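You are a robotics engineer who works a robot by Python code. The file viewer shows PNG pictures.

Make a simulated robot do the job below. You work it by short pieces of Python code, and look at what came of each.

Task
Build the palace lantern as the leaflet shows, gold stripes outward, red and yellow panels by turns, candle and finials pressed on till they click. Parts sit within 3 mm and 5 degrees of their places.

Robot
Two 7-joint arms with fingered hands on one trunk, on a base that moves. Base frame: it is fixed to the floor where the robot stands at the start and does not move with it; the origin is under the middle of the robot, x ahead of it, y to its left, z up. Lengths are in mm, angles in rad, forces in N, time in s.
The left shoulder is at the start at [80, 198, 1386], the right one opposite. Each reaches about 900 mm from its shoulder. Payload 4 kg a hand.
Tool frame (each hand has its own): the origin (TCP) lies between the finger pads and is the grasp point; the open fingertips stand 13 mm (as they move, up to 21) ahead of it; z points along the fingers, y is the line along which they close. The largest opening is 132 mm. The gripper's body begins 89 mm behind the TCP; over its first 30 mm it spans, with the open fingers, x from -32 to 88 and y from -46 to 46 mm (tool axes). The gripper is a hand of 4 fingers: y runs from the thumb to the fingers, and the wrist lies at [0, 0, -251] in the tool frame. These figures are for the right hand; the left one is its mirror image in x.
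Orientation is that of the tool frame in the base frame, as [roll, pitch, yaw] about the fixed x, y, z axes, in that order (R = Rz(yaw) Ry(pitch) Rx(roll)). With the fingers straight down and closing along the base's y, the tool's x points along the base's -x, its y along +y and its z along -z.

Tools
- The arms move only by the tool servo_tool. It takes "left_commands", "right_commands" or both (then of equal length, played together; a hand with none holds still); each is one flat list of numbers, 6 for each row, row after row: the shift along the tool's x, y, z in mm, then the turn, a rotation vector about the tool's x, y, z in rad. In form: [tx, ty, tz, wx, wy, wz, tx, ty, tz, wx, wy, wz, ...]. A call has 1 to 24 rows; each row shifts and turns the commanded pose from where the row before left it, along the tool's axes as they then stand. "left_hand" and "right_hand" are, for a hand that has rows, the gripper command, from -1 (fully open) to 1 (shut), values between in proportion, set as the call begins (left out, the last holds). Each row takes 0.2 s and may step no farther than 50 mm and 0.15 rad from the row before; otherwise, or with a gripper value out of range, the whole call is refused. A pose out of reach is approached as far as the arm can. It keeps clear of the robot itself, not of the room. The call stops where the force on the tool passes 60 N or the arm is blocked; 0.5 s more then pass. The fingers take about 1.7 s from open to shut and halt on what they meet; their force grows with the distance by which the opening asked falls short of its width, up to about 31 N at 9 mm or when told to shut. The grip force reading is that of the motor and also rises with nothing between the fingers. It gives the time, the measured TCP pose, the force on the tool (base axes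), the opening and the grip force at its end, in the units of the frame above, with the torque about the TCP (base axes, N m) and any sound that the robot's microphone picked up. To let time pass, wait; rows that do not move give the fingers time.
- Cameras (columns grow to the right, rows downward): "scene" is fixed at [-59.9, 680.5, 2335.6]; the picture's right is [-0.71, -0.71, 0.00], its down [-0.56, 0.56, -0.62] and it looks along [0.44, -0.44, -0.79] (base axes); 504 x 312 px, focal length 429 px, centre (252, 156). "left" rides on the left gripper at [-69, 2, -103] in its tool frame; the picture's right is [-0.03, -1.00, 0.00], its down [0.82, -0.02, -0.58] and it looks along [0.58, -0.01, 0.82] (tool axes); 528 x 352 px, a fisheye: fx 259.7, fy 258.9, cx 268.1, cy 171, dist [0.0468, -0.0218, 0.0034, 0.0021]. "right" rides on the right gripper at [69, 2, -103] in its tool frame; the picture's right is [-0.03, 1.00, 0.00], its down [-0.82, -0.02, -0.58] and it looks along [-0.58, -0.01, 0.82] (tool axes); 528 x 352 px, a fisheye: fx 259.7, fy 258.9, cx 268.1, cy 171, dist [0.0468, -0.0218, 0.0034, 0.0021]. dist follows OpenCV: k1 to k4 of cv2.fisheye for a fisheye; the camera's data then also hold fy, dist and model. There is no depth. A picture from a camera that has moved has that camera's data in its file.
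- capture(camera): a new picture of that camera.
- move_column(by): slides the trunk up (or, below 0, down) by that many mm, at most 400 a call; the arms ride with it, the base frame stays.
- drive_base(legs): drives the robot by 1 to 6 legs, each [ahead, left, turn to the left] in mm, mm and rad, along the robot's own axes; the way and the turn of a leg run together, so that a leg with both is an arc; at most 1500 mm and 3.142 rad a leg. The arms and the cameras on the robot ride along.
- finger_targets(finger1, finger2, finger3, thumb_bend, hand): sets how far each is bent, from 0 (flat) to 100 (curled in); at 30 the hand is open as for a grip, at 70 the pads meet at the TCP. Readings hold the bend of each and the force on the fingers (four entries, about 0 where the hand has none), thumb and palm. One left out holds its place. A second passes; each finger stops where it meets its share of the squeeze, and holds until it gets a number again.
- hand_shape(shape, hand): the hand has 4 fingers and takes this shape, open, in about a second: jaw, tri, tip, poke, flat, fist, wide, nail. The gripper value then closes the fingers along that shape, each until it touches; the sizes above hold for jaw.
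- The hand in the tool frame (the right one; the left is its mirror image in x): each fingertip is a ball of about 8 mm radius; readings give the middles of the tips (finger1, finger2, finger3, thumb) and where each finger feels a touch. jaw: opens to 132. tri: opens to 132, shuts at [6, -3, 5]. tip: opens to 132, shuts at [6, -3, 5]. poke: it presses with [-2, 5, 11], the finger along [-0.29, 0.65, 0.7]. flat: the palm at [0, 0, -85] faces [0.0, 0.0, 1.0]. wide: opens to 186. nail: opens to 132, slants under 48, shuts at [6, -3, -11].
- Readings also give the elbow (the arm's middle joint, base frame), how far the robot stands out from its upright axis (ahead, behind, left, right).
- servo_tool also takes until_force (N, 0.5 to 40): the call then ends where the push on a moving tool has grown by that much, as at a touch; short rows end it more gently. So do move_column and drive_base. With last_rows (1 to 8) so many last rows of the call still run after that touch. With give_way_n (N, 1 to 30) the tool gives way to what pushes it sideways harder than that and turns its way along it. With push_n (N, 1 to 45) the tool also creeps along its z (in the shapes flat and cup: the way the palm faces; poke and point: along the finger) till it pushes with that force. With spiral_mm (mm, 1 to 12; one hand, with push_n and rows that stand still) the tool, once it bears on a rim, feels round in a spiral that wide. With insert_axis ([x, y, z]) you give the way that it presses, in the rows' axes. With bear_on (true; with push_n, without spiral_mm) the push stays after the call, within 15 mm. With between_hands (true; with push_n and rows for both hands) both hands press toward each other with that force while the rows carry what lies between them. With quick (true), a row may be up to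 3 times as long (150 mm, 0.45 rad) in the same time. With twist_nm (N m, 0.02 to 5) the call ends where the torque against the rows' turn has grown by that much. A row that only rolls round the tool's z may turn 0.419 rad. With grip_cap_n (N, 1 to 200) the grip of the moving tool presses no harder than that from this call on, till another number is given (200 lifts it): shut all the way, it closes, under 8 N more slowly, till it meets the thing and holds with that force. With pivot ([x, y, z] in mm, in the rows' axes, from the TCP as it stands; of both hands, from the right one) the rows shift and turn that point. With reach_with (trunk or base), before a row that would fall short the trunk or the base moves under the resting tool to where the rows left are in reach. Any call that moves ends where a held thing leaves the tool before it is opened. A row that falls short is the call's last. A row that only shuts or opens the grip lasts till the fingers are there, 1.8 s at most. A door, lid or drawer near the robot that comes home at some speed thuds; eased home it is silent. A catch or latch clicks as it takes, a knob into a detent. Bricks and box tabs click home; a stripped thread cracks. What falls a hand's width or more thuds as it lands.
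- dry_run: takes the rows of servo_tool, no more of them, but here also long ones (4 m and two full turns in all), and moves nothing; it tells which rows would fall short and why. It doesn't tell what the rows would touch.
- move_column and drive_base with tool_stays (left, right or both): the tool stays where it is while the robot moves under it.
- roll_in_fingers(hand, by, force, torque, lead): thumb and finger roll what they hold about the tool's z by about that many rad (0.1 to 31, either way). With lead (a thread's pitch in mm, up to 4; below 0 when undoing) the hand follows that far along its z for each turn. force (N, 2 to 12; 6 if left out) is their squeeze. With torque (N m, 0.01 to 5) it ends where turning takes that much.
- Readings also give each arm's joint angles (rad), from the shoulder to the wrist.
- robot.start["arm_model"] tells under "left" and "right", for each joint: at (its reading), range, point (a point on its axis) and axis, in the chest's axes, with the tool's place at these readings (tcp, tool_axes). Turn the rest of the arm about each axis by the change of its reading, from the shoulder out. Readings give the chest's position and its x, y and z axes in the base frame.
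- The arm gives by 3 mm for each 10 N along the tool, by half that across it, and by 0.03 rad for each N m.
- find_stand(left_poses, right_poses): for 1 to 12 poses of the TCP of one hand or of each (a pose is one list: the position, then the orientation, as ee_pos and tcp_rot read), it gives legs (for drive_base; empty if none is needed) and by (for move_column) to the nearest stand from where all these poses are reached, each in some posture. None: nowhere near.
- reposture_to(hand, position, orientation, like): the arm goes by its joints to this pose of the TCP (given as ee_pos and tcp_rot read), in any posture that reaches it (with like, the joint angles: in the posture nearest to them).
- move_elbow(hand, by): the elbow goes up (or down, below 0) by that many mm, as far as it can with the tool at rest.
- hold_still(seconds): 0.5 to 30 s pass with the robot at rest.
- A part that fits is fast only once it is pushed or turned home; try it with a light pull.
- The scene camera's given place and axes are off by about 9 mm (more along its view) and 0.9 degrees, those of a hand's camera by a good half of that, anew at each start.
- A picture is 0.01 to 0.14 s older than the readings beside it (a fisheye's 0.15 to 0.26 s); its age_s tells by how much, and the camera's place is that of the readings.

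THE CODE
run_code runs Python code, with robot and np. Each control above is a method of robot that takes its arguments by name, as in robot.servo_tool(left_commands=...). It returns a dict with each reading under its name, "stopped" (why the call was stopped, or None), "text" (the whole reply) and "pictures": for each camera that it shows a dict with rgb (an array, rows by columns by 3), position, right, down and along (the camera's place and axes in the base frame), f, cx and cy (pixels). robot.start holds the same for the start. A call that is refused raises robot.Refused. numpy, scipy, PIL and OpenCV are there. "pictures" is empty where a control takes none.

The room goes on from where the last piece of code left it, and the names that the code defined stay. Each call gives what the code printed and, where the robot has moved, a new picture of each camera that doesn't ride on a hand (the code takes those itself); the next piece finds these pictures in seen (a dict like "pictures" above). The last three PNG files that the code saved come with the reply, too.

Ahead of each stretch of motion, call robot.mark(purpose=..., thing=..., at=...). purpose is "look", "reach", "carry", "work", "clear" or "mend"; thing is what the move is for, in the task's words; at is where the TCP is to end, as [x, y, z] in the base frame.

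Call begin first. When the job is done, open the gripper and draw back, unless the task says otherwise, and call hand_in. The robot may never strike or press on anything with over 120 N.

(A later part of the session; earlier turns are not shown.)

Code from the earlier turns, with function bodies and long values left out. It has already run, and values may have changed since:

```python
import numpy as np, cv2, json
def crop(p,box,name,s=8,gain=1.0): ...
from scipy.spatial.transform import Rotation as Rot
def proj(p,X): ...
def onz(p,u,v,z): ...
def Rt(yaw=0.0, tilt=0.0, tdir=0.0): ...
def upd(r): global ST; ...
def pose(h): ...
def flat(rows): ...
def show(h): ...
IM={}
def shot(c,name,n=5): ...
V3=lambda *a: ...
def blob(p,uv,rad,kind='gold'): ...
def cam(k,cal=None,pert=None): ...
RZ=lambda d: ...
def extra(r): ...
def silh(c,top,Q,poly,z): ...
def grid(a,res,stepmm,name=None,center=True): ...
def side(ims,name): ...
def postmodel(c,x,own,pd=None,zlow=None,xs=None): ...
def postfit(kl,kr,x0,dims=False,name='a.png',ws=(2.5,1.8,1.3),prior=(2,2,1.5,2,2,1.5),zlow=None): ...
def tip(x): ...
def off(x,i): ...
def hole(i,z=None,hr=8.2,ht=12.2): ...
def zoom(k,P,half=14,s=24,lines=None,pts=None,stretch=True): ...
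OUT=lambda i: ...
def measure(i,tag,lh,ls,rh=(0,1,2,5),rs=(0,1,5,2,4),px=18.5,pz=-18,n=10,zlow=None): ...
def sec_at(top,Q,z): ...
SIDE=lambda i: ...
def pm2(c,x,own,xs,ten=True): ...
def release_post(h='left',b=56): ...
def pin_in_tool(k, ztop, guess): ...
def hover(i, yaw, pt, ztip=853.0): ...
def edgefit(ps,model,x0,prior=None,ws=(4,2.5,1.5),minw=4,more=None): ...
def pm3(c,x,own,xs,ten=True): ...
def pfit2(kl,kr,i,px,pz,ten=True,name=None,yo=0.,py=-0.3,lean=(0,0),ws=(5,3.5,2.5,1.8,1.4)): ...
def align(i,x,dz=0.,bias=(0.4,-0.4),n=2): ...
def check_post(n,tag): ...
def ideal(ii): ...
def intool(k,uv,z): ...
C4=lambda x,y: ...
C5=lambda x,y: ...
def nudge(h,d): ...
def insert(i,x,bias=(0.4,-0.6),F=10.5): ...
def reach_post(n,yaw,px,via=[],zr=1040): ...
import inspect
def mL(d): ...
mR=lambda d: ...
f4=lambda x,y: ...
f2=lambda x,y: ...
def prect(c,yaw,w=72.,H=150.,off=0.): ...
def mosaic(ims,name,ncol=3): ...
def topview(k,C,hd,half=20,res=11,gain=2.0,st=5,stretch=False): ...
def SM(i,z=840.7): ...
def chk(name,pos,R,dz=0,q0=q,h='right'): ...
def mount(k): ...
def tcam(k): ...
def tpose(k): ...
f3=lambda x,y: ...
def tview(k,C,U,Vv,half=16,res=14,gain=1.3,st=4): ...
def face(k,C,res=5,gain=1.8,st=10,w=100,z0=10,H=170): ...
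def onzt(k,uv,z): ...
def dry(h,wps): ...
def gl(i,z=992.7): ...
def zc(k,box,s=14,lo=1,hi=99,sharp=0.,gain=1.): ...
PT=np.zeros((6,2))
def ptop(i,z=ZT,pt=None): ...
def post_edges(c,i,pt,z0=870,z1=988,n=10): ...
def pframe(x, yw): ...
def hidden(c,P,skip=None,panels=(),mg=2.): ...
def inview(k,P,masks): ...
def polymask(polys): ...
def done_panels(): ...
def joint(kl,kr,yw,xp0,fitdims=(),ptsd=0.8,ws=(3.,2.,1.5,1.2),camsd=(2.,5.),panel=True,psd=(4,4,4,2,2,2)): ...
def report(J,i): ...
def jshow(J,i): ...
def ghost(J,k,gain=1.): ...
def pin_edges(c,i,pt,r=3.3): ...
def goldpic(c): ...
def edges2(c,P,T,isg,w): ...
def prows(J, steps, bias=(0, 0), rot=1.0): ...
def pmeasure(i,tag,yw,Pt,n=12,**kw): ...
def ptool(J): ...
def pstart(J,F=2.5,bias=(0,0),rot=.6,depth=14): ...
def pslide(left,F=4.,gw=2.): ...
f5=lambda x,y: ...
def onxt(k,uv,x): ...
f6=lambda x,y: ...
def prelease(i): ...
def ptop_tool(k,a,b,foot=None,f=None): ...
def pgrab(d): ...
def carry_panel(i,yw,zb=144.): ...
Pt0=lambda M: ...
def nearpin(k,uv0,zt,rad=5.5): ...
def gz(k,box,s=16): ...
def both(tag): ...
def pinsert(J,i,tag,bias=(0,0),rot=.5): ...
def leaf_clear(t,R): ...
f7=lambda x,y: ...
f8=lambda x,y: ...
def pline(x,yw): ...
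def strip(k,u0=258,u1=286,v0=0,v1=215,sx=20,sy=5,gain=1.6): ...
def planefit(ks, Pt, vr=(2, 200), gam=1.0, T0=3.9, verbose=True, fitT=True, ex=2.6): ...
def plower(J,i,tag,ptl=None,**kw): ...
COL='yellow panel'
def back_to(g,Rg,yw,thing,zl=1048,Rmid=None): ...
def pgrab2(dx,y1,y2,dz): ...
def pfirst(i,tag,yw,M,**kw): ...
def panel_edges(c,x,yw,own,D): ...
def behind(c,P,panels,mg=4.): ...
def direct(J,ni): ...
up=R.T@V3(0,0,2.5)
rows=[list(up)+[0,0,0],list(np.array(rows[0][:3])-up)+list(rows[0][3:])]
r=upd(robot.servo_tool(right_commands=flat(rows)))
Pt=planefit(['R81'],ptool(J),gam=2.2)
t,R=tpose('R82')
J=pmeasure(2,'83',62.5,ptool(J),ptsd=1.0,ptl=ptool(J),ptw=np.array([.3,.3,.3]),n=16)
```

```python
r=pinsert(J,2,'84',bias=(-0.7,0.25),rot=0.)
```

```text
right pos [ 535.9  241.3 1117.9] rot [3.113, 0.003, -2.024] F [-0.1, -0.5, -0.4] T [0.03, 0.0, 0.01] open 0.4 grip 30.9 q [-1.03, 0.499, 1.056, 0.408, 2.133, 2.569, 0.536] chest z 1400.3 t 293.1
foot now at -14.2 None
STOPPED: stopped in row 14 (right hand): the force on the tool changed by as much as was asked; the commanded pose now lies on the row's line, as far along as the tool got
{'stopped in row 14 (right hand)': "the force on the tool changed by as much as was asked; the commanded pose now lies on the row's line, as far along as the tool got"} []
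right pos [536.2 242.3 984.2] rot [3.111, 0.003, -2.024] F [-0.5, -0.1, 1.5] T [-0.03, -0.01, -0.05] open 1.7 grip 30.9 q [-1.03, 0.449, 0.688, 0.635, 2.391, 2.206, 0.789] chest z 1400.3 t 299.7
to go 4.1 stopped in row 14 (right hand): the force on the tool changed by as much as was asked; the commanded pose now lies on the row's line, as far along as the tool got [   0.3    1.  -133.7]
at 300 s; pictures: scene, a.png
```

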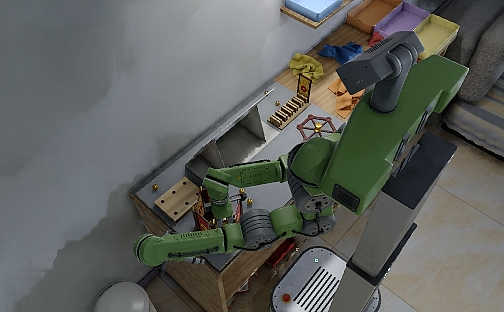

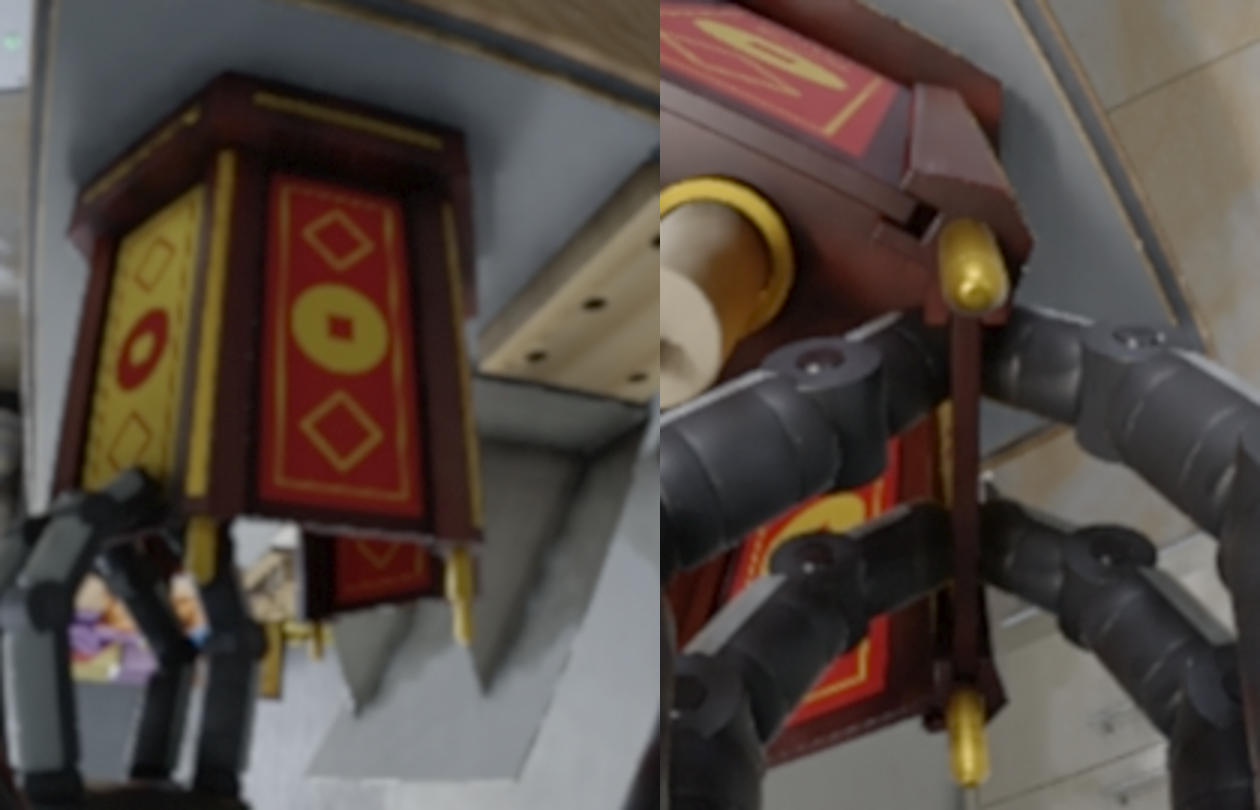

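```python
prelease(2)
back_to(V3(821,-536.5,1002),Rt(2.7),62.5,COL,zl=1050)
shot('right','R85',6); shot('left','L85',8)
crop(IM['L85'],(170,30,390,300),'a.png',3,1.5); crop(IM['R85'],(150,20,390,260),'b.png',4,1.5)
```

```text
{'left_mean force': [-0.16, 0.03, 0.29], 'right_mean force': [-0.1, -0.26, 0.77]} []
right pos [535.7 242.1 983.8] rot [3.111, 0.003, -2.024] F [-0.2, -0.7, 0.7] T [0.03, -0.02, 0.01] open 13.0 grip 0.0 q [-1.03, 0.445, 0.688, 0.637, 2.391, 2.204, 0.791] chest z 1400.3 t 301.2
 tips [[17.8, 12.5, 4.8], [-18.1, 11.4, 4.4], [-19.0, -12.0, 4.2], [18.0, -11.7, 3.6]] [0.0, 0.0, 0.1, 0.1, 0.1, 0.0] {}
right pos [ 818.7 -539.7 1000.4] rot [3.141, 0.004, -3.096] F [0.3, 0.5, 0.4] T [0.01, 0.0, 0.02] open 12.3 grip 0.1 q [0.585, 0.738, 0.545, 0.379, 2.463, 2.035, 0.34] chest z 1399.5 t 306.9
 err [-2.3 -3.2 -1.6] [ 0.04 -0.23 -0.09]
at 307 s; pictures: scene, a.png, b.png
```

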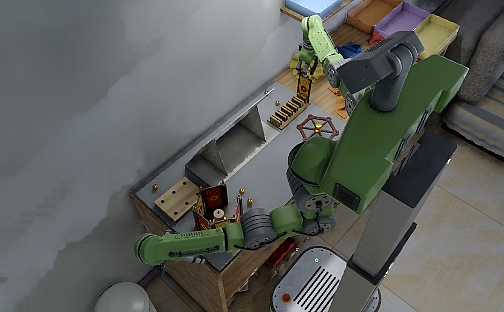

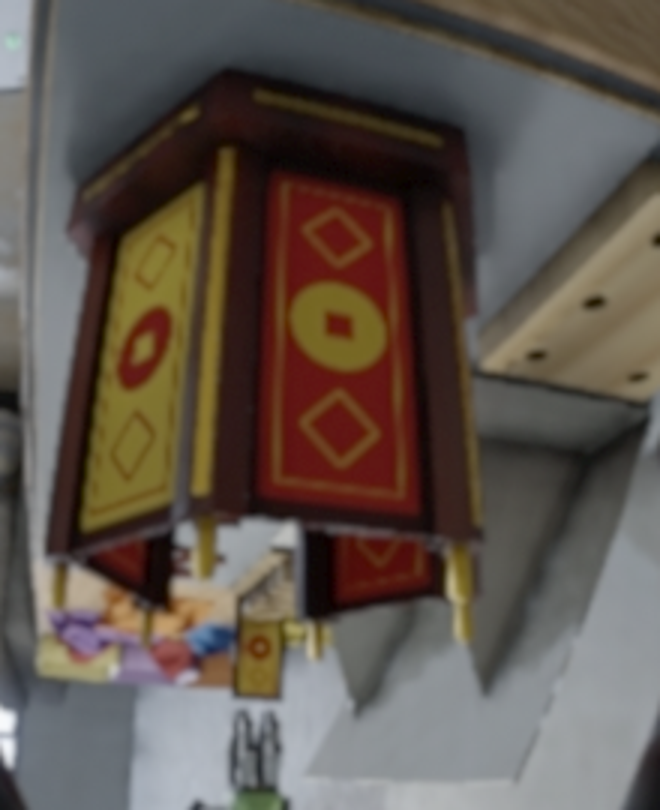

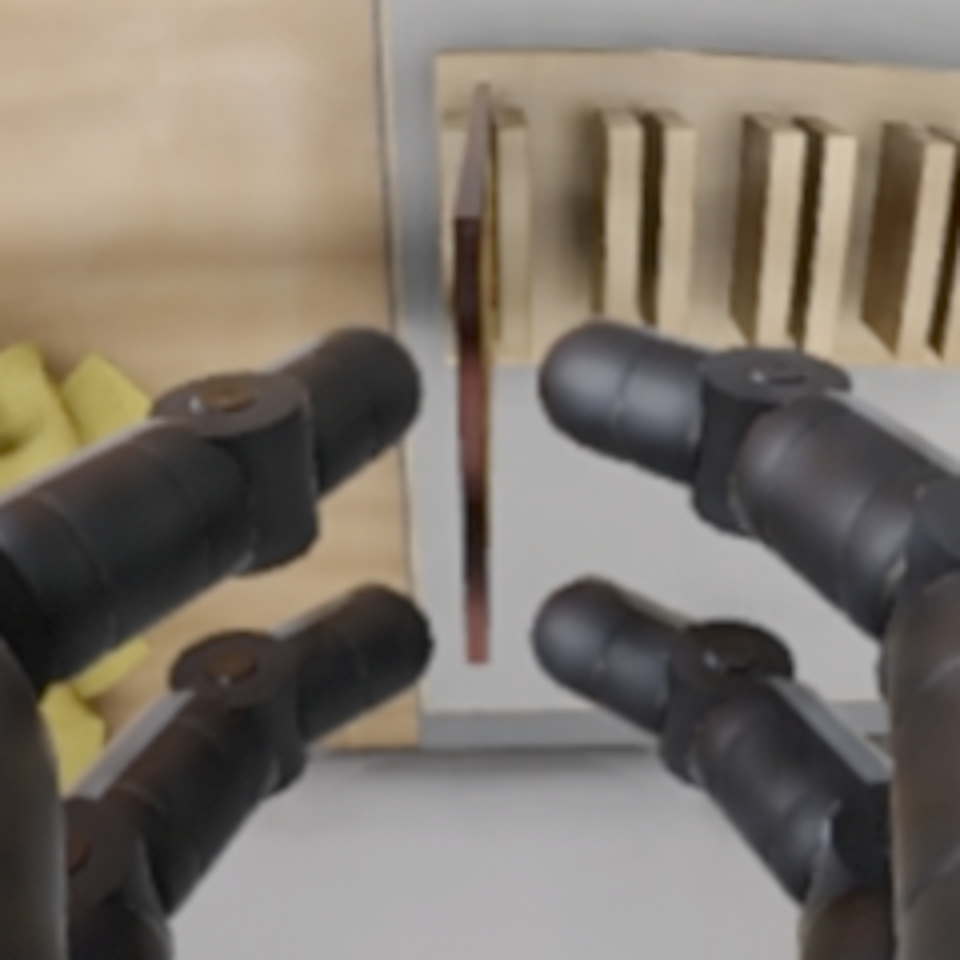

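```python
M,A,B,Fo=ptop_tool('R85',(467,217),(478,662),(484,85))
t,R=pose('right'); s_=dry('right',[(t+V3(3,1,-34),R)]); print(s_); assert 'every' in s_
pgrab2(M[0]-0.3,M[1]+1.2,(M[1]+Fo[1])/2+1.,M[2]+4.8)
shot('right','R86',6)
crop(IM['R86'],(150,20,390,260),'a.png',4,1.5)
```

```text
top middle [-2.   -1.53 26.87] yaw 0.13 world [ 821.23 -539.84  973.86]
 foot [ 33.27   1.85 175.87] lean mm -3.294575224098715
every row is in reach
right pos [ 823.  -536.1  970.4] rot [3.141, 0.004, -3.096] F [-0.3, 0.4, 0.5] T [0.0, -0.03, 0.03] open 12.3 grip 0.0 q [0.578, 0.766, 0.44, 0.389, 2.513, 1.941, 0.396] chest z 1399.4 t 308.7
[0.0, 0.1, 0.1, 0.1, 0.1, 0.1]
{'left_mean force': [-0.14, 0.13, -0.12], 'right_mean force': [-0.18, 0.14, 0.07]} []
right pos [ 823.1 -536.2  970.4] rot [3.141, 0.002, -3.096] F [0.0, -0.8, -0.9] T [0.02, 0.01, -0.04] open 0.7 grip 31.5 q [0.578, 0.768, 0.44, 0.389, 2.513, 1.941, 0.396] chest z 1399.4 t 309.8
 tips [[18.4, 6.6, 3.3], [-18.1, 6.4, 3.6], [-17.2, -8.6, 4.3], [17.6, -7.3, 3.3]] [24.7, 23.8, 23.0, 0.1, 25.4, 0.0] {'right_touch': [[19.2, 1.7, 6.3], [-18.4, 1.1, 4.5], [-19.1, -3.5, 4.4], [17.9, -2.2, 3.0]]}
at 310 s; pictures: scene, a.png
```

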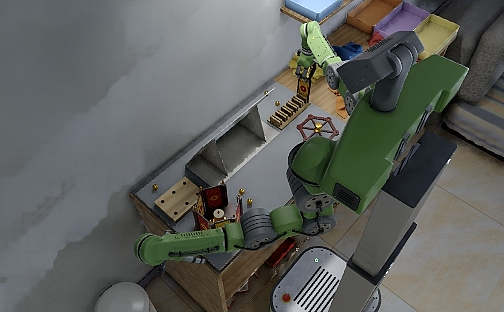

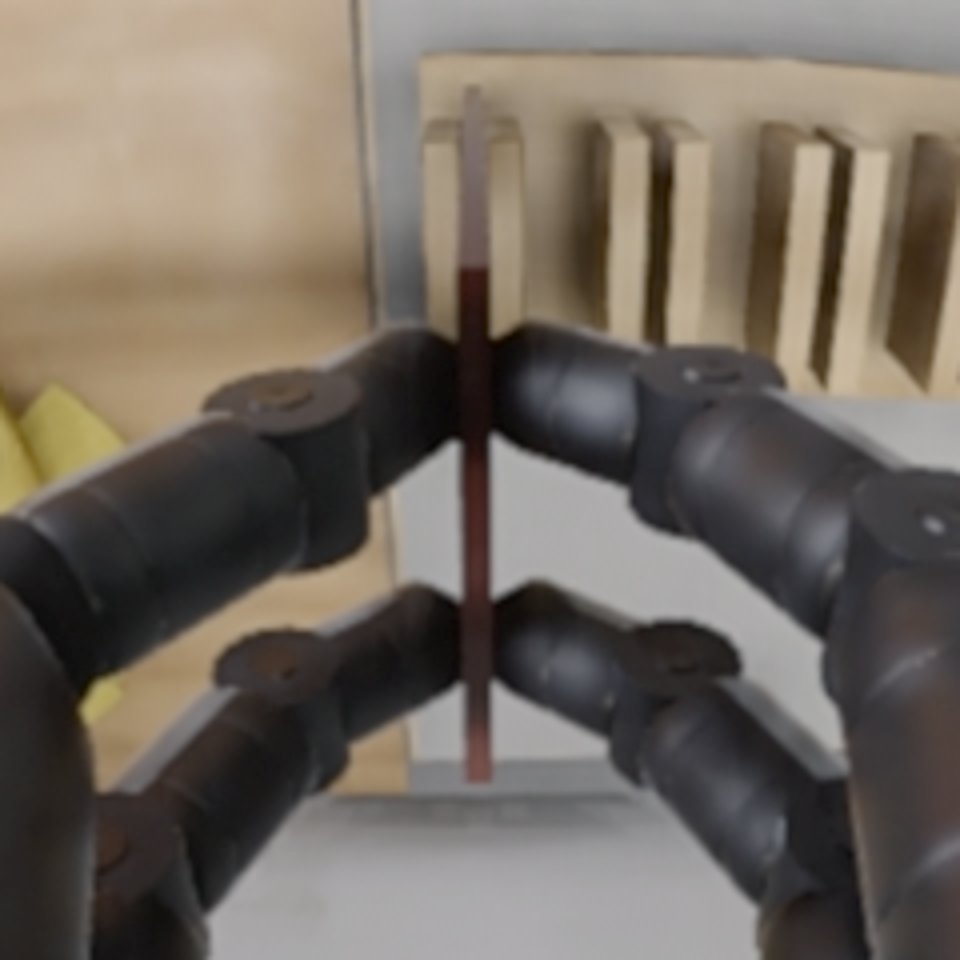

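```python
M,A,B,Fo=ptop_tool('R86',(474,267),(479,782),(473,88))
carry_panel(0,2.5,M[2]+149.2)
t,R=pose('right'); print(dry('right',[(t+V3(0,0,-183),R)]))
PT[:]=J['pt']*.5
J=pfirst(0,'87',2.5,M); direct(J,1)
```

```text
top middle [ 0.15 -0.97 -2.89] yaw 0.81 world [ 822.99 -537.5   974.96]
 foot [ 36.21  -0.87 146.11] lean mm 0.40835850310754884
right pos [ 601.3  137.5 1166.7] rot [-3.14, 0.004, -3.096] F [0.5, -0.4, -1.3] T [0.01, -0.01, -0.04] open 1.4 grip 30.3 q [-0.831, 0.279, 1.459, 0.332, 1.824, 2.882, 1.121] chest z 1402.2 t 315.3
 err [-4.91  1.97  1.39] [-0.08 -0.23  0.11]
every row is in reach
['R87'] gam 2.2 x [-0.07  0.27 -0.35  3.84  1.03] cost 1157 foot [  0.15  -0.33 146.3 ] top [ 0.15 -1.04 -2.89] foot near/far y -0.1 -0.55
med 0.23 dL [ 0.32 -0.18 -0.86 -1.64 -2.9   2.45] dR [ 2.26  0.79  3.59  4.49  6.77 -0.17] dims {}
span 84.37 offset (chord,normal,up) [-3.03  3.   30.85] turns (about chord,normal,up) deg [ 0.41 -0.27 -0.15] sd [0.36 0.39 0.26 0.17 0.2  0.16]
post tops [[-0.53, -0.21], [0.09, 0.14], [-0.29, -0.22], [-0.03, 0.15], [0.05, -0.42], [0.08, -0.24]]
in tool [ -1.74  -0.36 145.73] [-0.35 -0.98 -3.46]
pin [ 37.44  -3.19 161.58] corner [ 34.51  -0.1  146.07] gap 2.92 across 3.1
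at 315 s; pictures: scene, a.png, b.png, c.png
```

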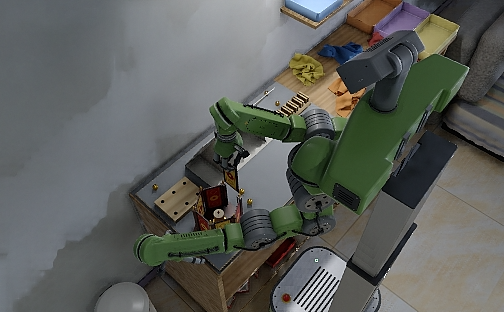

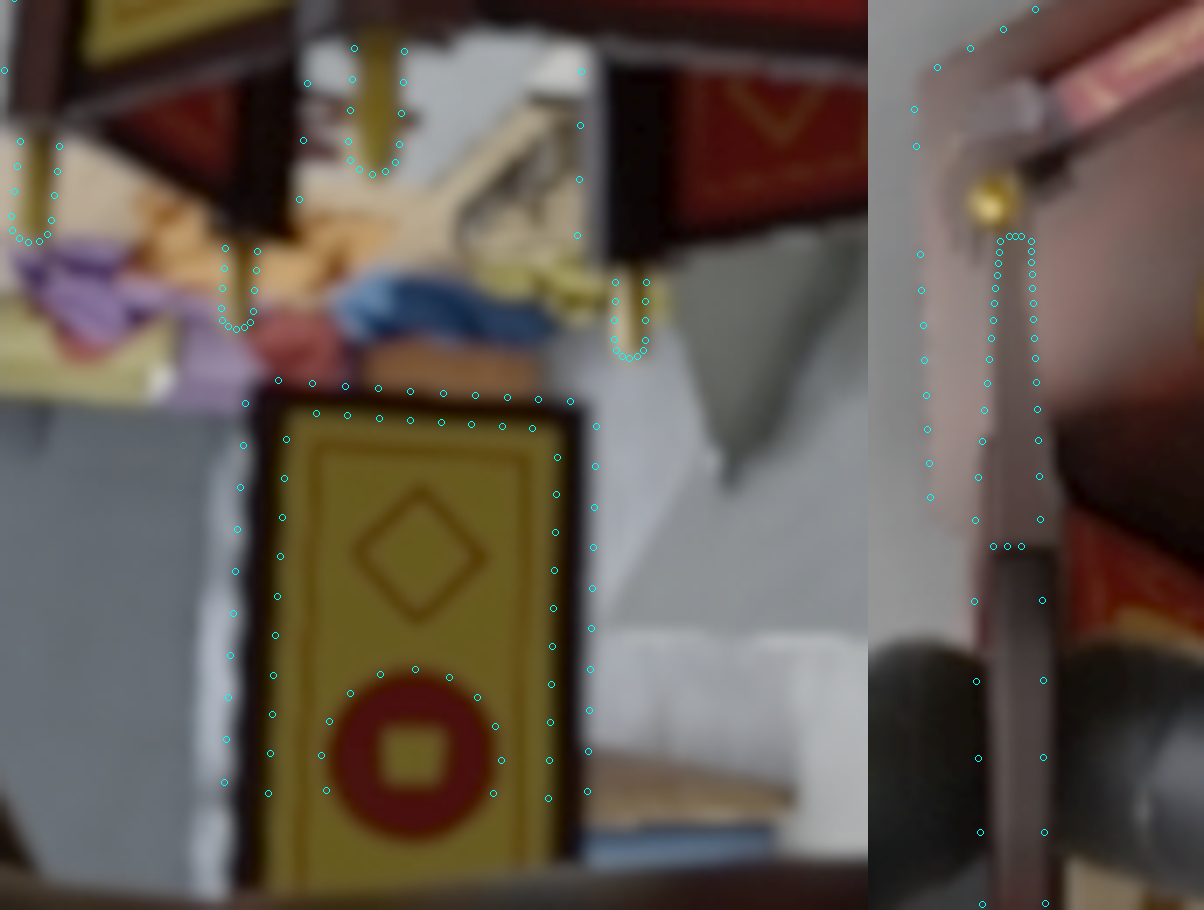

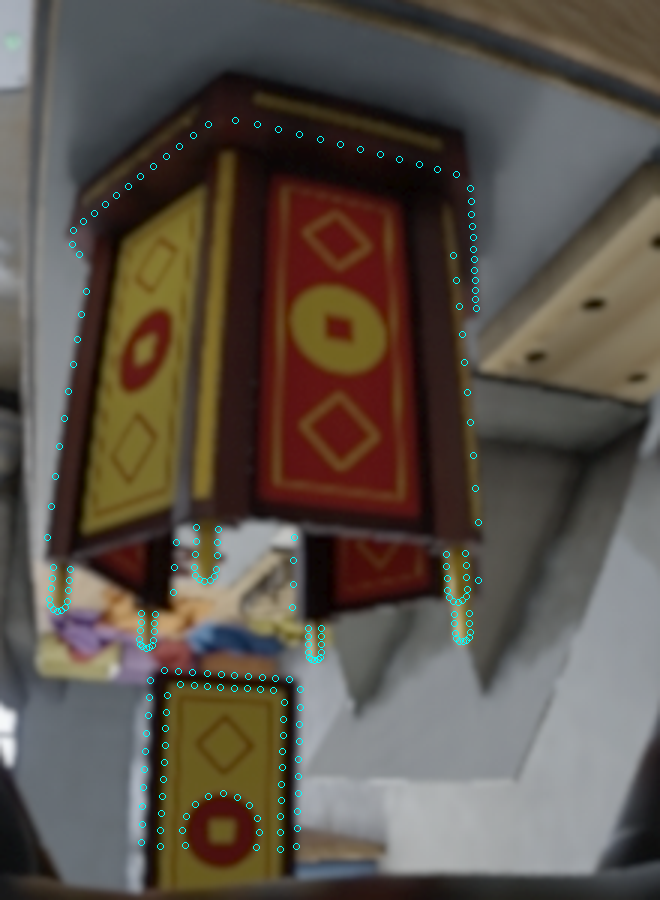

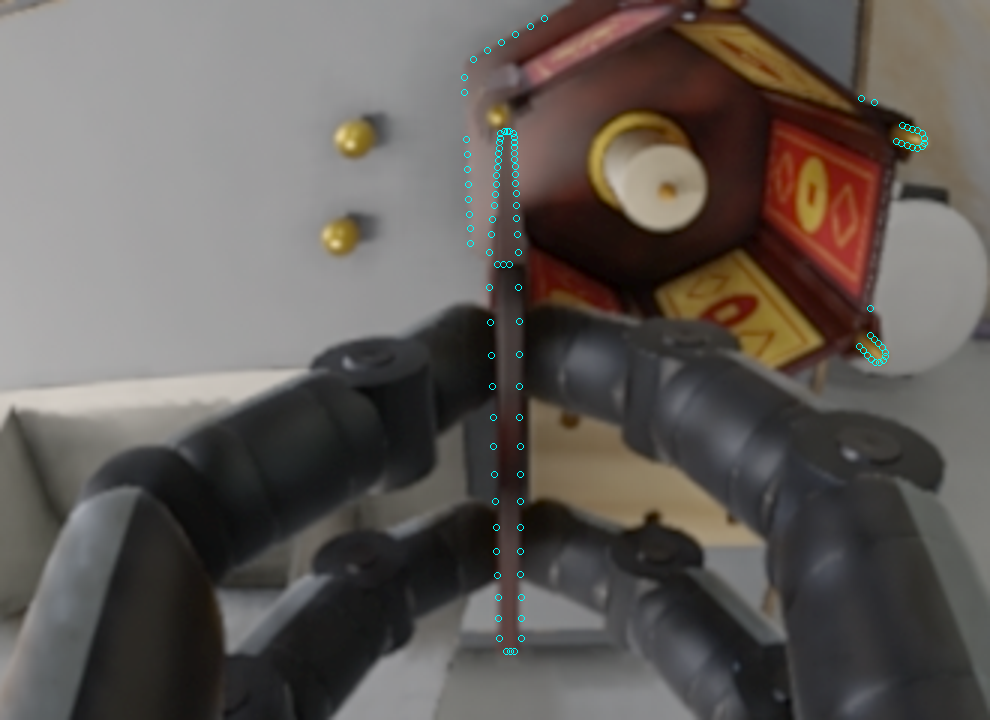

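```python
res=[]
for dy,ln in((0.7,0),(0.7,.6),(0.7,-.6),(1.0,-.3)):
    Q=np.diag([-1,1,-1.])@Rot.from_rotvec([np.radians(ln),0,np.radians(-.6)]).as_matrix(); top=M+V3(0,dy,0); res.append(planefit(['R87'],(top-149.2*Q[:,2],Q),gam=2.2))
side([strip('R87',v0=25),strip('R86',v0=25)],'a.png')
```

```text
['R87'] gam 2.2 x [-0.76  0.27  0.24  3.84  1.04] cost 1160 foot [  0.15  -0.33 146.3 ] top [ 0.16 -1.04 -2.89] foot near/far y -0.11 -0.56
['R87'] gam 2.2 x [-0.77 -0.33  0.24  3.83  1.03] cost 1167 foot [  0.16  -0.33 146.31] top [ 0.16 -1.04 -2.89] foot near/far y -0.1 -0.56
['R87'] gam 2.2 x [-0.77  0.87  0.24  3.84  1.04] cost 1161 foot [  0.15  -0.33 146.3 ] top [ 0.16 -1.04 -2.9 ] foot near/far y -0.11 -0.56
['R87'] gam 2.2 x [1.06 0.56 3.73 3.67 1.01] cost 1475 foot [  0.18   1.77 146.31] top [ 0.14  1.08 -2.89] foot near/far y -0.21 3.75
at 315 s; pictures: a.png
```

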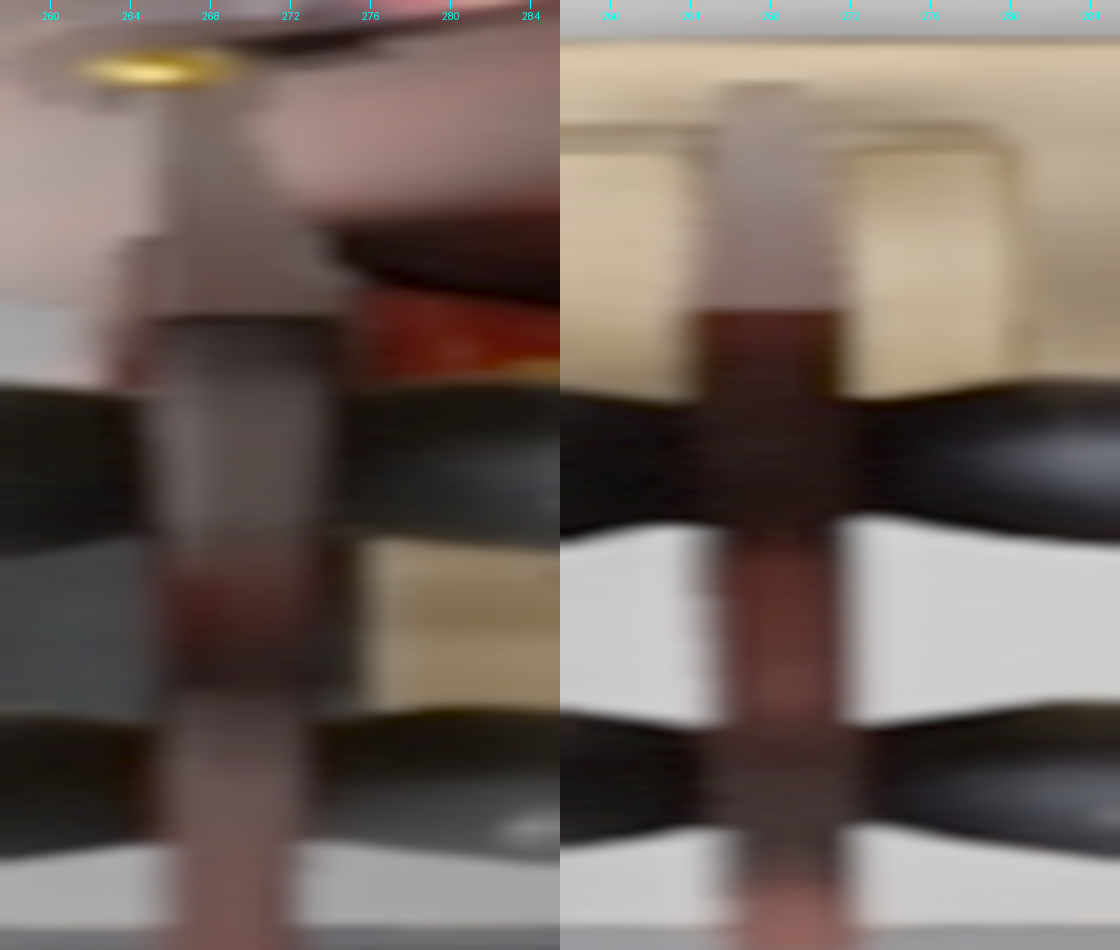

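```python
def manplane(k,Pt,nt,ft,ne):
    O,Q=Pt; top=O+Q[:,2]*149.2; A=onzt(k,nt,top[2]); B=onzt(k,ft,top[2])
    cn=O-Q[:,0]*36.25; an=top-Q[:,0]*36.25; s=np.linspace(0,1,300)[:,None]; L=cn+s*(an-cn); j=np.abs(proj(tcam(k),L)[:,1]-ne[1]).argmin(); C=onzt(k,ne,L[j,2])
    yf=A[1]+(C[1]-A[1])/(1-s[j,0]); print('near top',A[1].round(2),'far top',B[1].round(2),'near foot',yf.round(2))
    ex=Q[:,0].copy(); ex[1]=(B[1]-A[1])/72.5; ez=Q[:,2].copy(); ez[1]=(A[1]-yf)/149.2; ex/=np.linalg.norm(ex); ez-=ex*(ez@ex); ez/=np.linalg.norm(ez)
    top[1]=(A[1]+B[1])/2; return top-149.2*ez,np.c_[ex,np.cross(ez,ex),ez]
Pt=manplane('R87',ptool(J),(269.8,88),(269.25,212),(267.7,45)); print(Pt[0])
t,R=tpose('R87'); O=t+R@Pt[0]; Q=R@Pt[1]; x0=np.r_[O,np.degrees(Rot.from_matrix(RZ(2.5).T@Q).as_rotvec())]
J=joint('L87','R87',2.5,x0,ptsd=.7,ws=(2.,1.5,1.2),camsd=(2.,4.),ptl=Pt); report(J,0); jshow(J,0); direct(J,1)
print(onz(cam('R87'),*blob(IM['R87'],(100+354/3,138/3),9),822) if False else [onz(cam('R87'),100+x/3-.5,y/3-.5,822) for x,y in((354,138),(340,237))])
```

```text
near top 0.25 far top -1.43 near foot -1.04
[ -1.7   -1.88 145.73]
med 0.22 dL [-0.02 -0.42 -0.17 -0.36  0.07  0.38] dR [ 0.56 -0.07 -0.13  0.29  1.67  0.18] dims {}
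span 84.23 offset (chord,normal,up) [-2.86  1.5  30.76] turns (about chord,normal,up) deg [-0.3  -0.22 -1.06] sd [0.39 0.41 0.26 0.15 0.18 0.15]
post tops [[-0.59, -0.24], [0.16, 0.15], [-0.25, -0.3], [0.04, -0.04], [0.0, -0.54], [0.02, -0.31]]
pin [ 37.47  -3.19 161.34] corner [ 34.47  -1.02 145.95] gap 2.99 across 2.17
[array([595.04,  51.97, 822.  ]), array([654.23,  40.69, 822.  ])]
at 315 s; pictures: a.png
```

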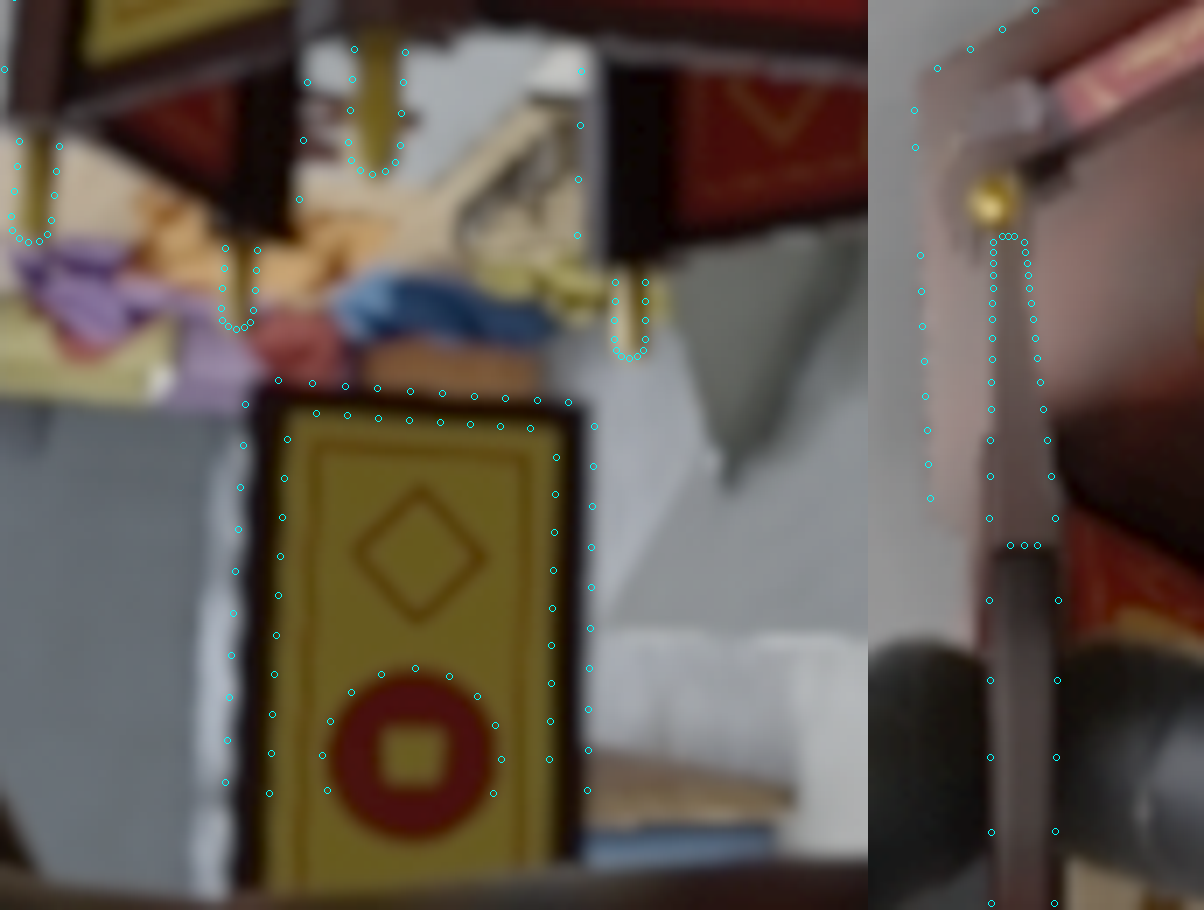

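```python
exec(inspect.getsource(plower).replace("at(4.)]","at(5.5)]"))
J=plower(J,0,'88',ptw=np.array([.4,.4,.5])); direct(J,1)
Pq=planefit(['R88'],ptool(J),gam=2.2)
```

```text
right pos [ 608.8  135.  1141.1] rot [3.14, -0.003, -3.083] F [0.2, -1.3, 0.5] T [0.0, 0.06, 0.01] open 1.5 grip 30.7 q [-0.813, 0.239, 1.426, 0.36, 1.97, 2.73, 1.232] chest z 1401.9 t 316.4
med 0.23 dL [-0.28  0.34 -0.26 -2.58 -0.3   0.63] dR [-0.61 -1.2  -0.21  1.07  1.84  0.82] dims {}
span 84.29 offset (chord,normal,up) [ 2.95 -1.71  6.15] turns (about chord,normal,up) deg [-0.16  0.14 -0.3 ] sd [0.32 0.32 0.27 0.15 0.16 0.15]
post tops [[-0.65, -0.22], [0.05, 0.03], [-0.24, -0.27], [-0.03, 0.19], [0.15, -0.18], [0.2, -0.15]]
in tool [ -1.92  -1.9  145.69]
pin [ 43.35   0.69 136.84] corner [ 34.32  -1.04 146.09] gap 9.03 across -1.73
['R88'] gam 2.2 x [-0.08 -0.08  0.04  3.89  0.91] cost 594 foot [ -1.91  -2.18 145.69] top [-0.31 -0.69 -3.5 ] foot near/far y -1.35 -3.02
at 316 s; pictures: scene, a.png
```

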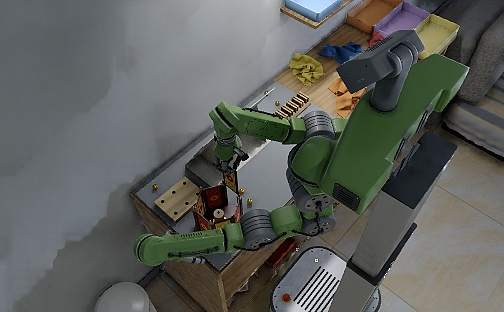

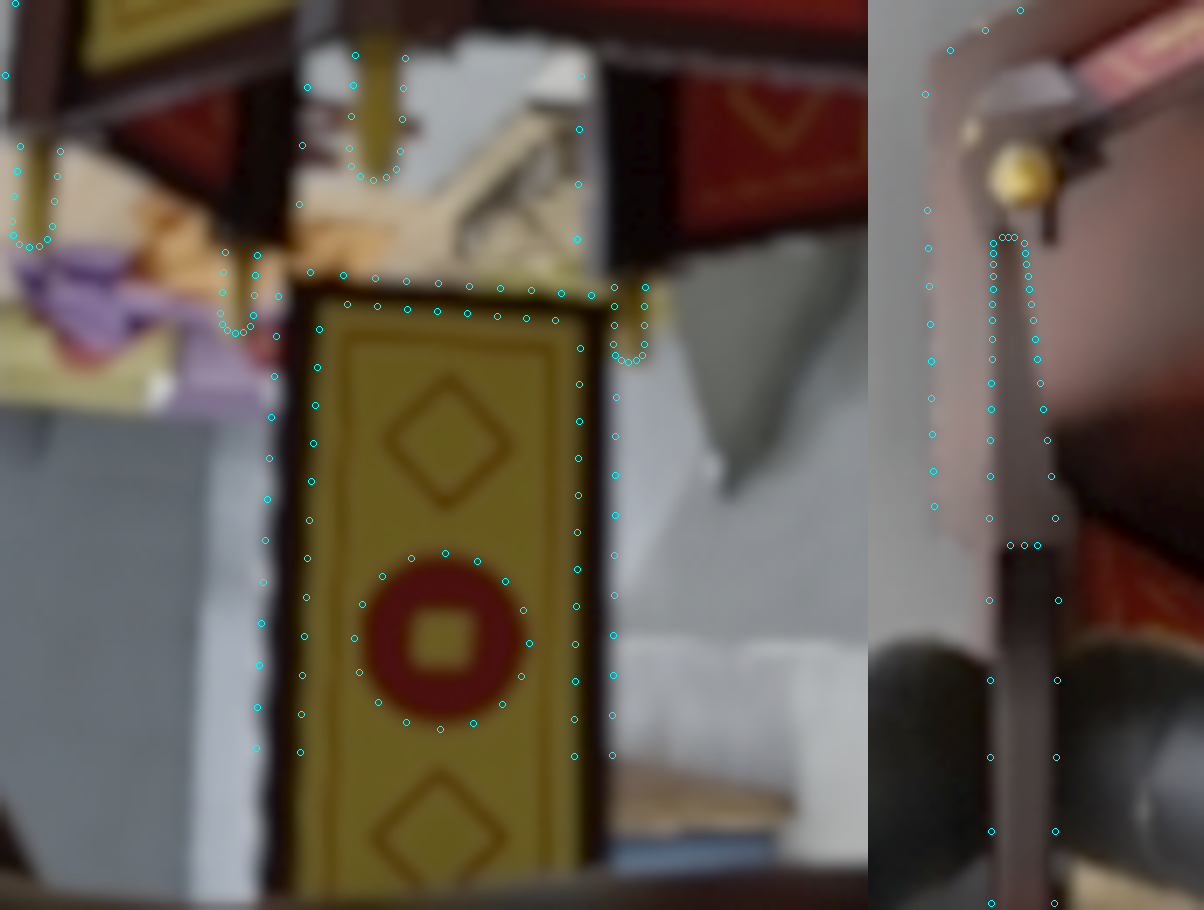

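```python
t,R=tpose('R88'); rows=prows(J,(4.6,),bias=(-0.4,0.15),rot=.5)
r=upd(robot.servo_tool(right_commands=flat(rows))); extra(r)
Pm=ptool(J); Pm=(Pm[0]+V3(0,-.15,0),Pm[1])
J=pmeasure(0,'89',2.5,Pm,ptsd=.7,ptl=Pm,ptw=np.array([.4,.4,.4]),n=16); direct(J,1)
```

```text
med 0.24 dL [ 0.39  0.31 -0.34 -0.71 -1.39 -1.33] dR [ 2.2  -1.39  0.08 -1.87  1.18 -0.62] dims {}
span 84.71 offset (chord,normal,up) [ 2.04 -1.27  4.63] turns (about chord,normal,up) deg [-0.16  0.02 -0.52] sd [0.37 0.38 0.27 0.16 0.17 0.16]
post tops [[-0.24, -0.03], [0.05, 0.01], [-0.37, -0.32], [-0.13, 0.18], [-0.05, -0.3], [0.25, -0.23]]
in tool [ -2.24  -2.07 145.68]
pin [ 42.38  -0.05 135.3 ] corner [ 34.    -1.18 146.15] gap 8.38 across -1.13
at 317 s; pictures: scene, a.png
```

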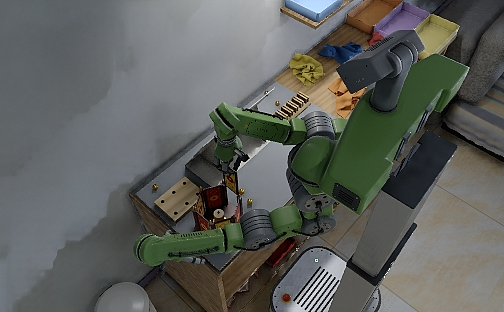

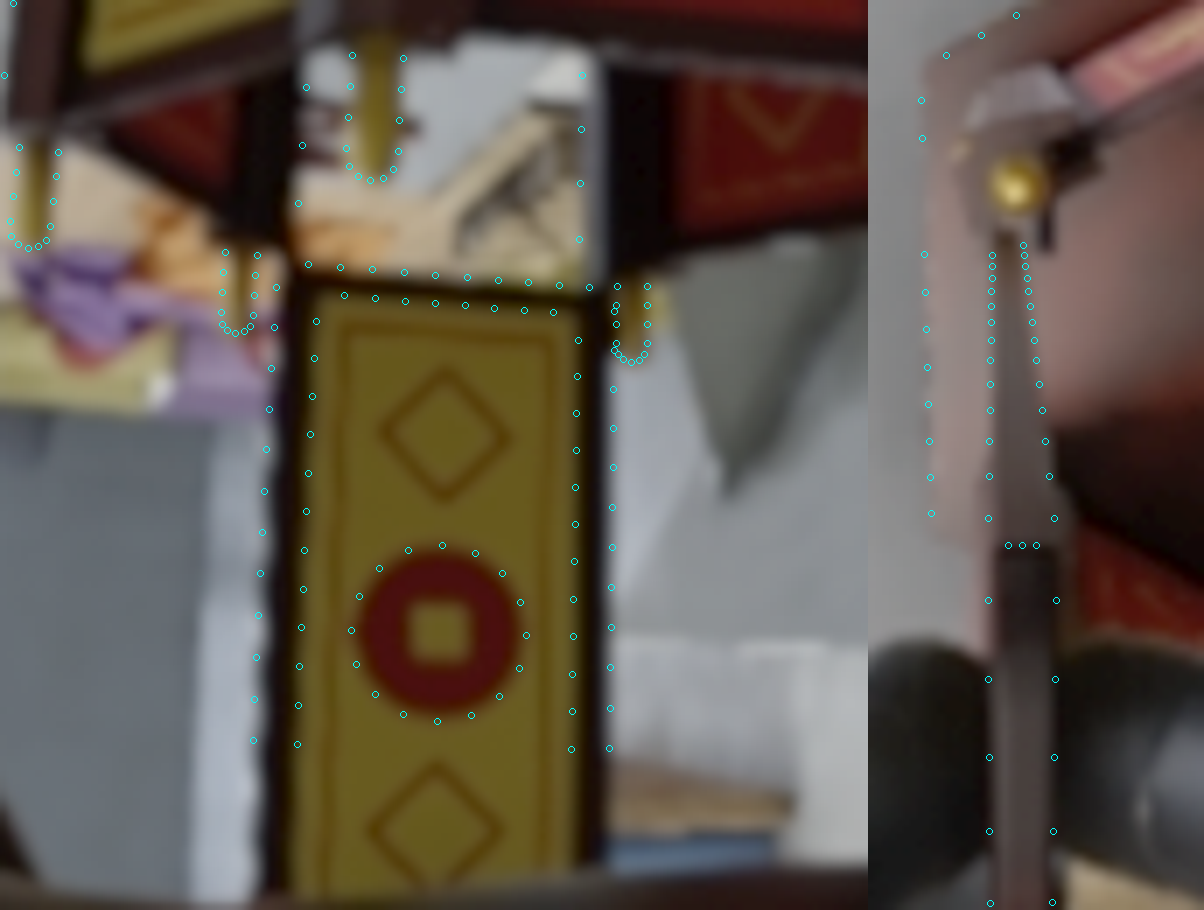

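```python
rows=prows(J,(4.0,),bias=(-0.4,0.),rot=.6)
r=upd(robot.servo_tool(right_commands=flat(rows))); extra(r)
J=pmeasure(0,'90',2.5,Pm,ptsd=.7,ptl=Pm,ptw=np.array([.4,.4,.4]),n=16); direct(J,1)
```

```text
med 0.22 dL [-0.07 -1.24 -0.1   0.55  2.11  2.66] dR [-1.39  0.49  0.04  2.66  1.32  1.99] dims {}
span 84.88 offset (chord,normal,up) [-1.5   1.03  3.68] turns (about chord,normal,up) deg [ 0.36 -0.1   0.12] sd [0.36 0.38 0.27 0.16 0.16 0.16]
post tops [[-0.37, -0.16], [-0.25, -0.18], [0.03, -0.17], [0.05, -0.02], [0.53, -0.54], [0.27, -0.16]]
in tool [ -1.81  -2.05 145.76]
pin [ 39.41  -1.84 134.44] corner [ 34.43  -1.16 146.11] gap 4.98 across 0.67
at 318 s; pictures: scene, a.png
```

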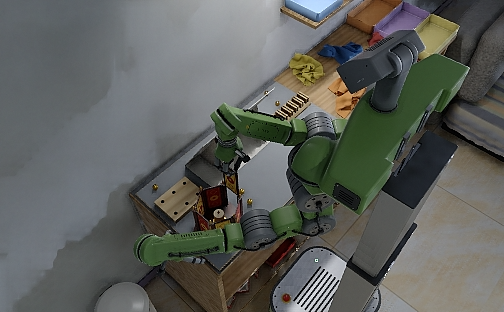

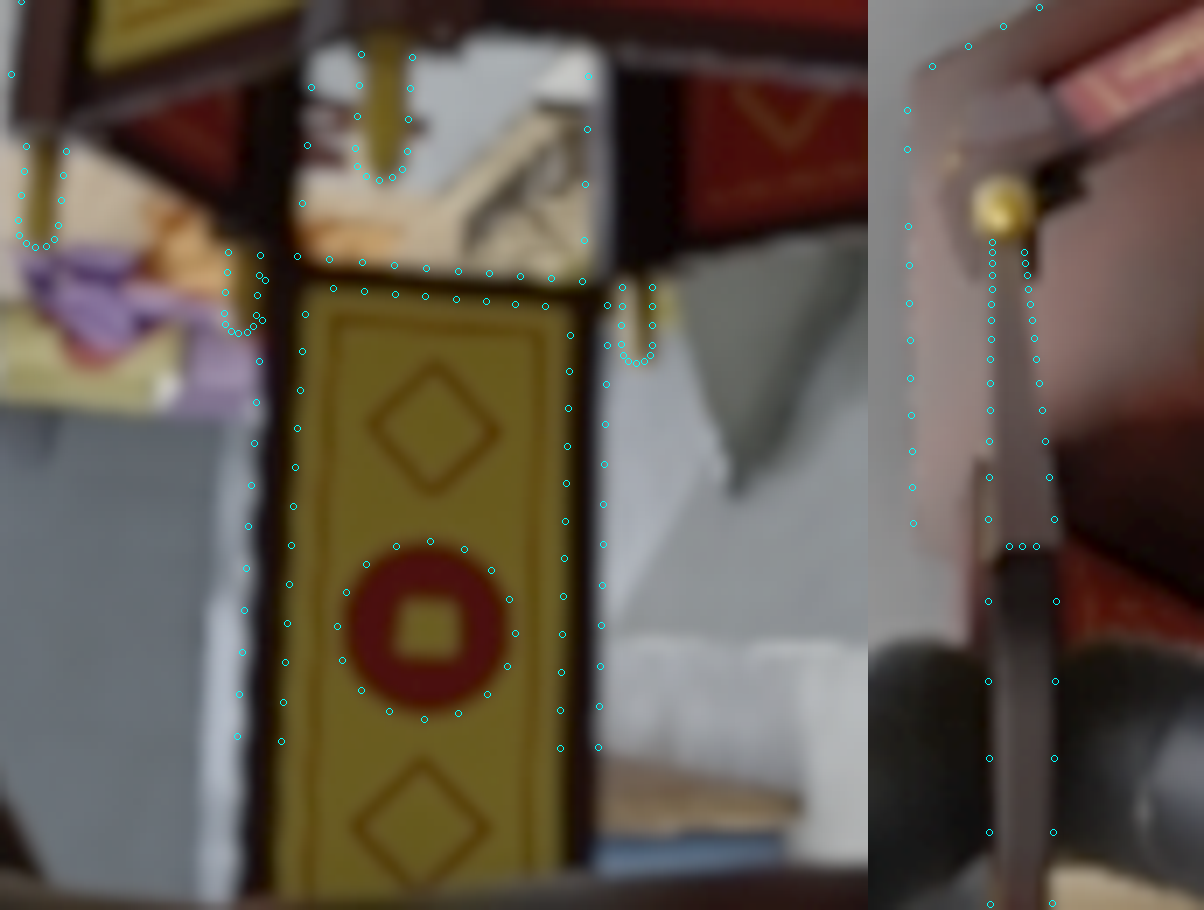

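```python
r=pinsert(J,0,'91',bias=(-0.7,0.35),rot=0.)
```

```text
STOPPED: stopped in row 3 (right hand): the force on the tool changed by as much as was asked; the commanded pose now lies on the row's line, as far along as the tool got
{'stopped in row 3 (right hand)': "the force on the tool changed by as much as was asked; the commanded pose now lies on the row's line, as far along as the tool got"} []
right pos [ 603.2  136.8 1137.5] rot [3.134, 0.001, -3.071] F [0.8, -0.5, 1.0] T [-0.02, -0.02, -0.02] open 1.3 grip 30.8 q [-0.826, 0.22, 1.429, 0.38, 1.972, 2.726, 1.237] chest z 1401.9 t 318.8
foot now at 1.1 stopped in row 3 (right hand): the force on the tool changed by as much as was asked; the commanded pose now lies on the row's line, as far along as the tool got
at 319 s; pictures: scene, a.png
```

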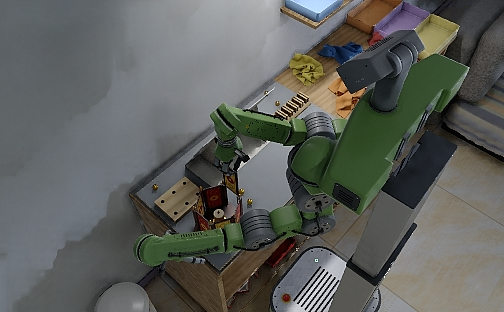

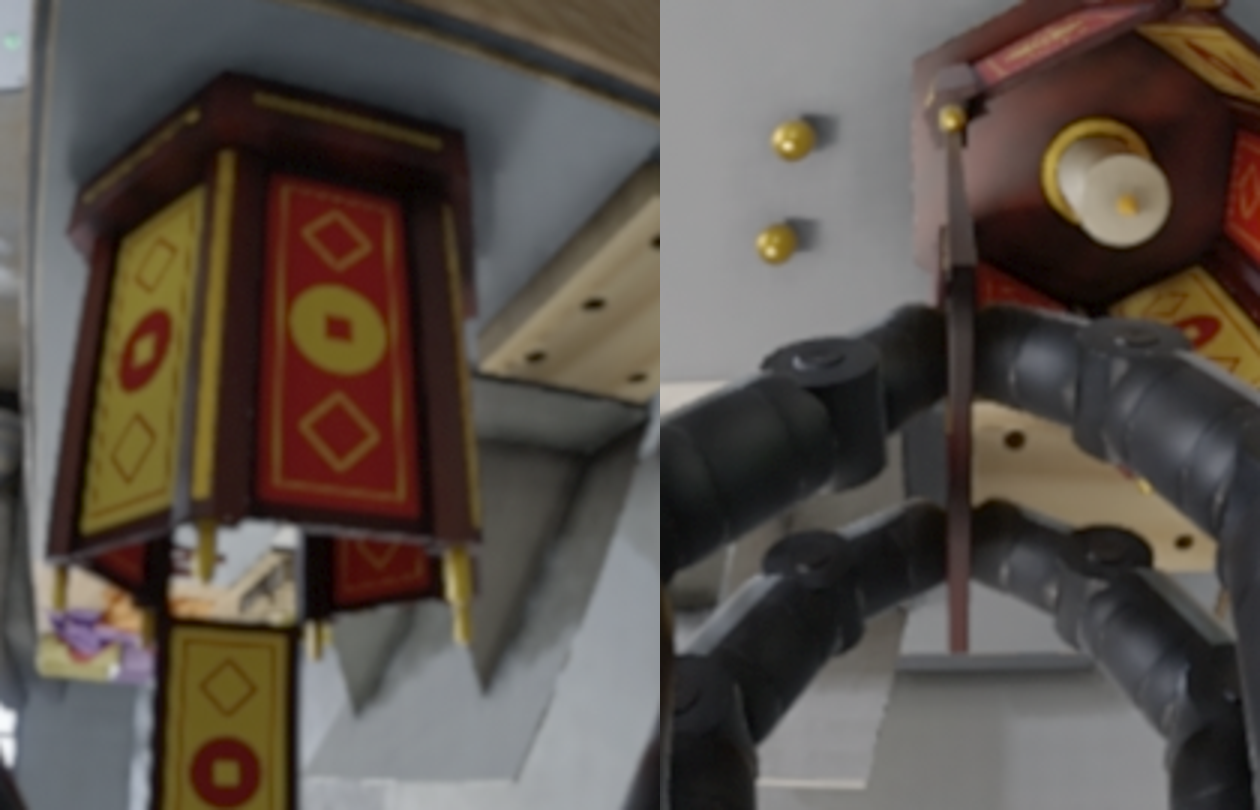

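```python
J=pmeasure(0,'92',2.5,Pm,ptsd=.9,ptl=Pm,ptw=np.array([.4,.4,.4]),n=24); direct(J,1)
Pq=planefit(['R92'],ptool(J),gam=2.2)
side([strip('R92',v0=25,v1=130,sy=8),strip('R90',v0=25,v1=130,sy=8)],'b.png')
r=upd(robot.hold_still(seconds=0.5)) if False else None
```

```text
med 0.24 dL [-0.03  0.5   0.39  1.03  0.28 -0.46] dR [-0.41 -1.07 -0.51  0.33  0.76 -0.94] dims {}
span 85.08 offset (chord,normal,up) [-1.4   1.03  3.4 ] turns (about chord,normal,up) deg [ 0.26  0.15 -0.09] sd [0.4  0.43 0.26 0.16 0.17 0.17]
post tops [[-0.01, -0.03], [-0.07, -0.33], [0.07, -0.4], [-0.19, -0.03], [0.32, -0.19], [0.38, -0.24]]
in tool [ -1.74  -2.05 145.88]
pin [ 39.7   -2.03 134.29] corner [ 34.5   -1.17 146.21] gap 5.2 across 0.86
['R92'] gam 2.2 x [ 0.18 -0.36 -0.18  3.86  0.81] cost 865 foot [ -1.72  -2.81 145.88] top [-0.45 -0.54 -3.3 ] foot near/far y -1.81 -3.8
at 319 s; pictures: a.png, b.png
```

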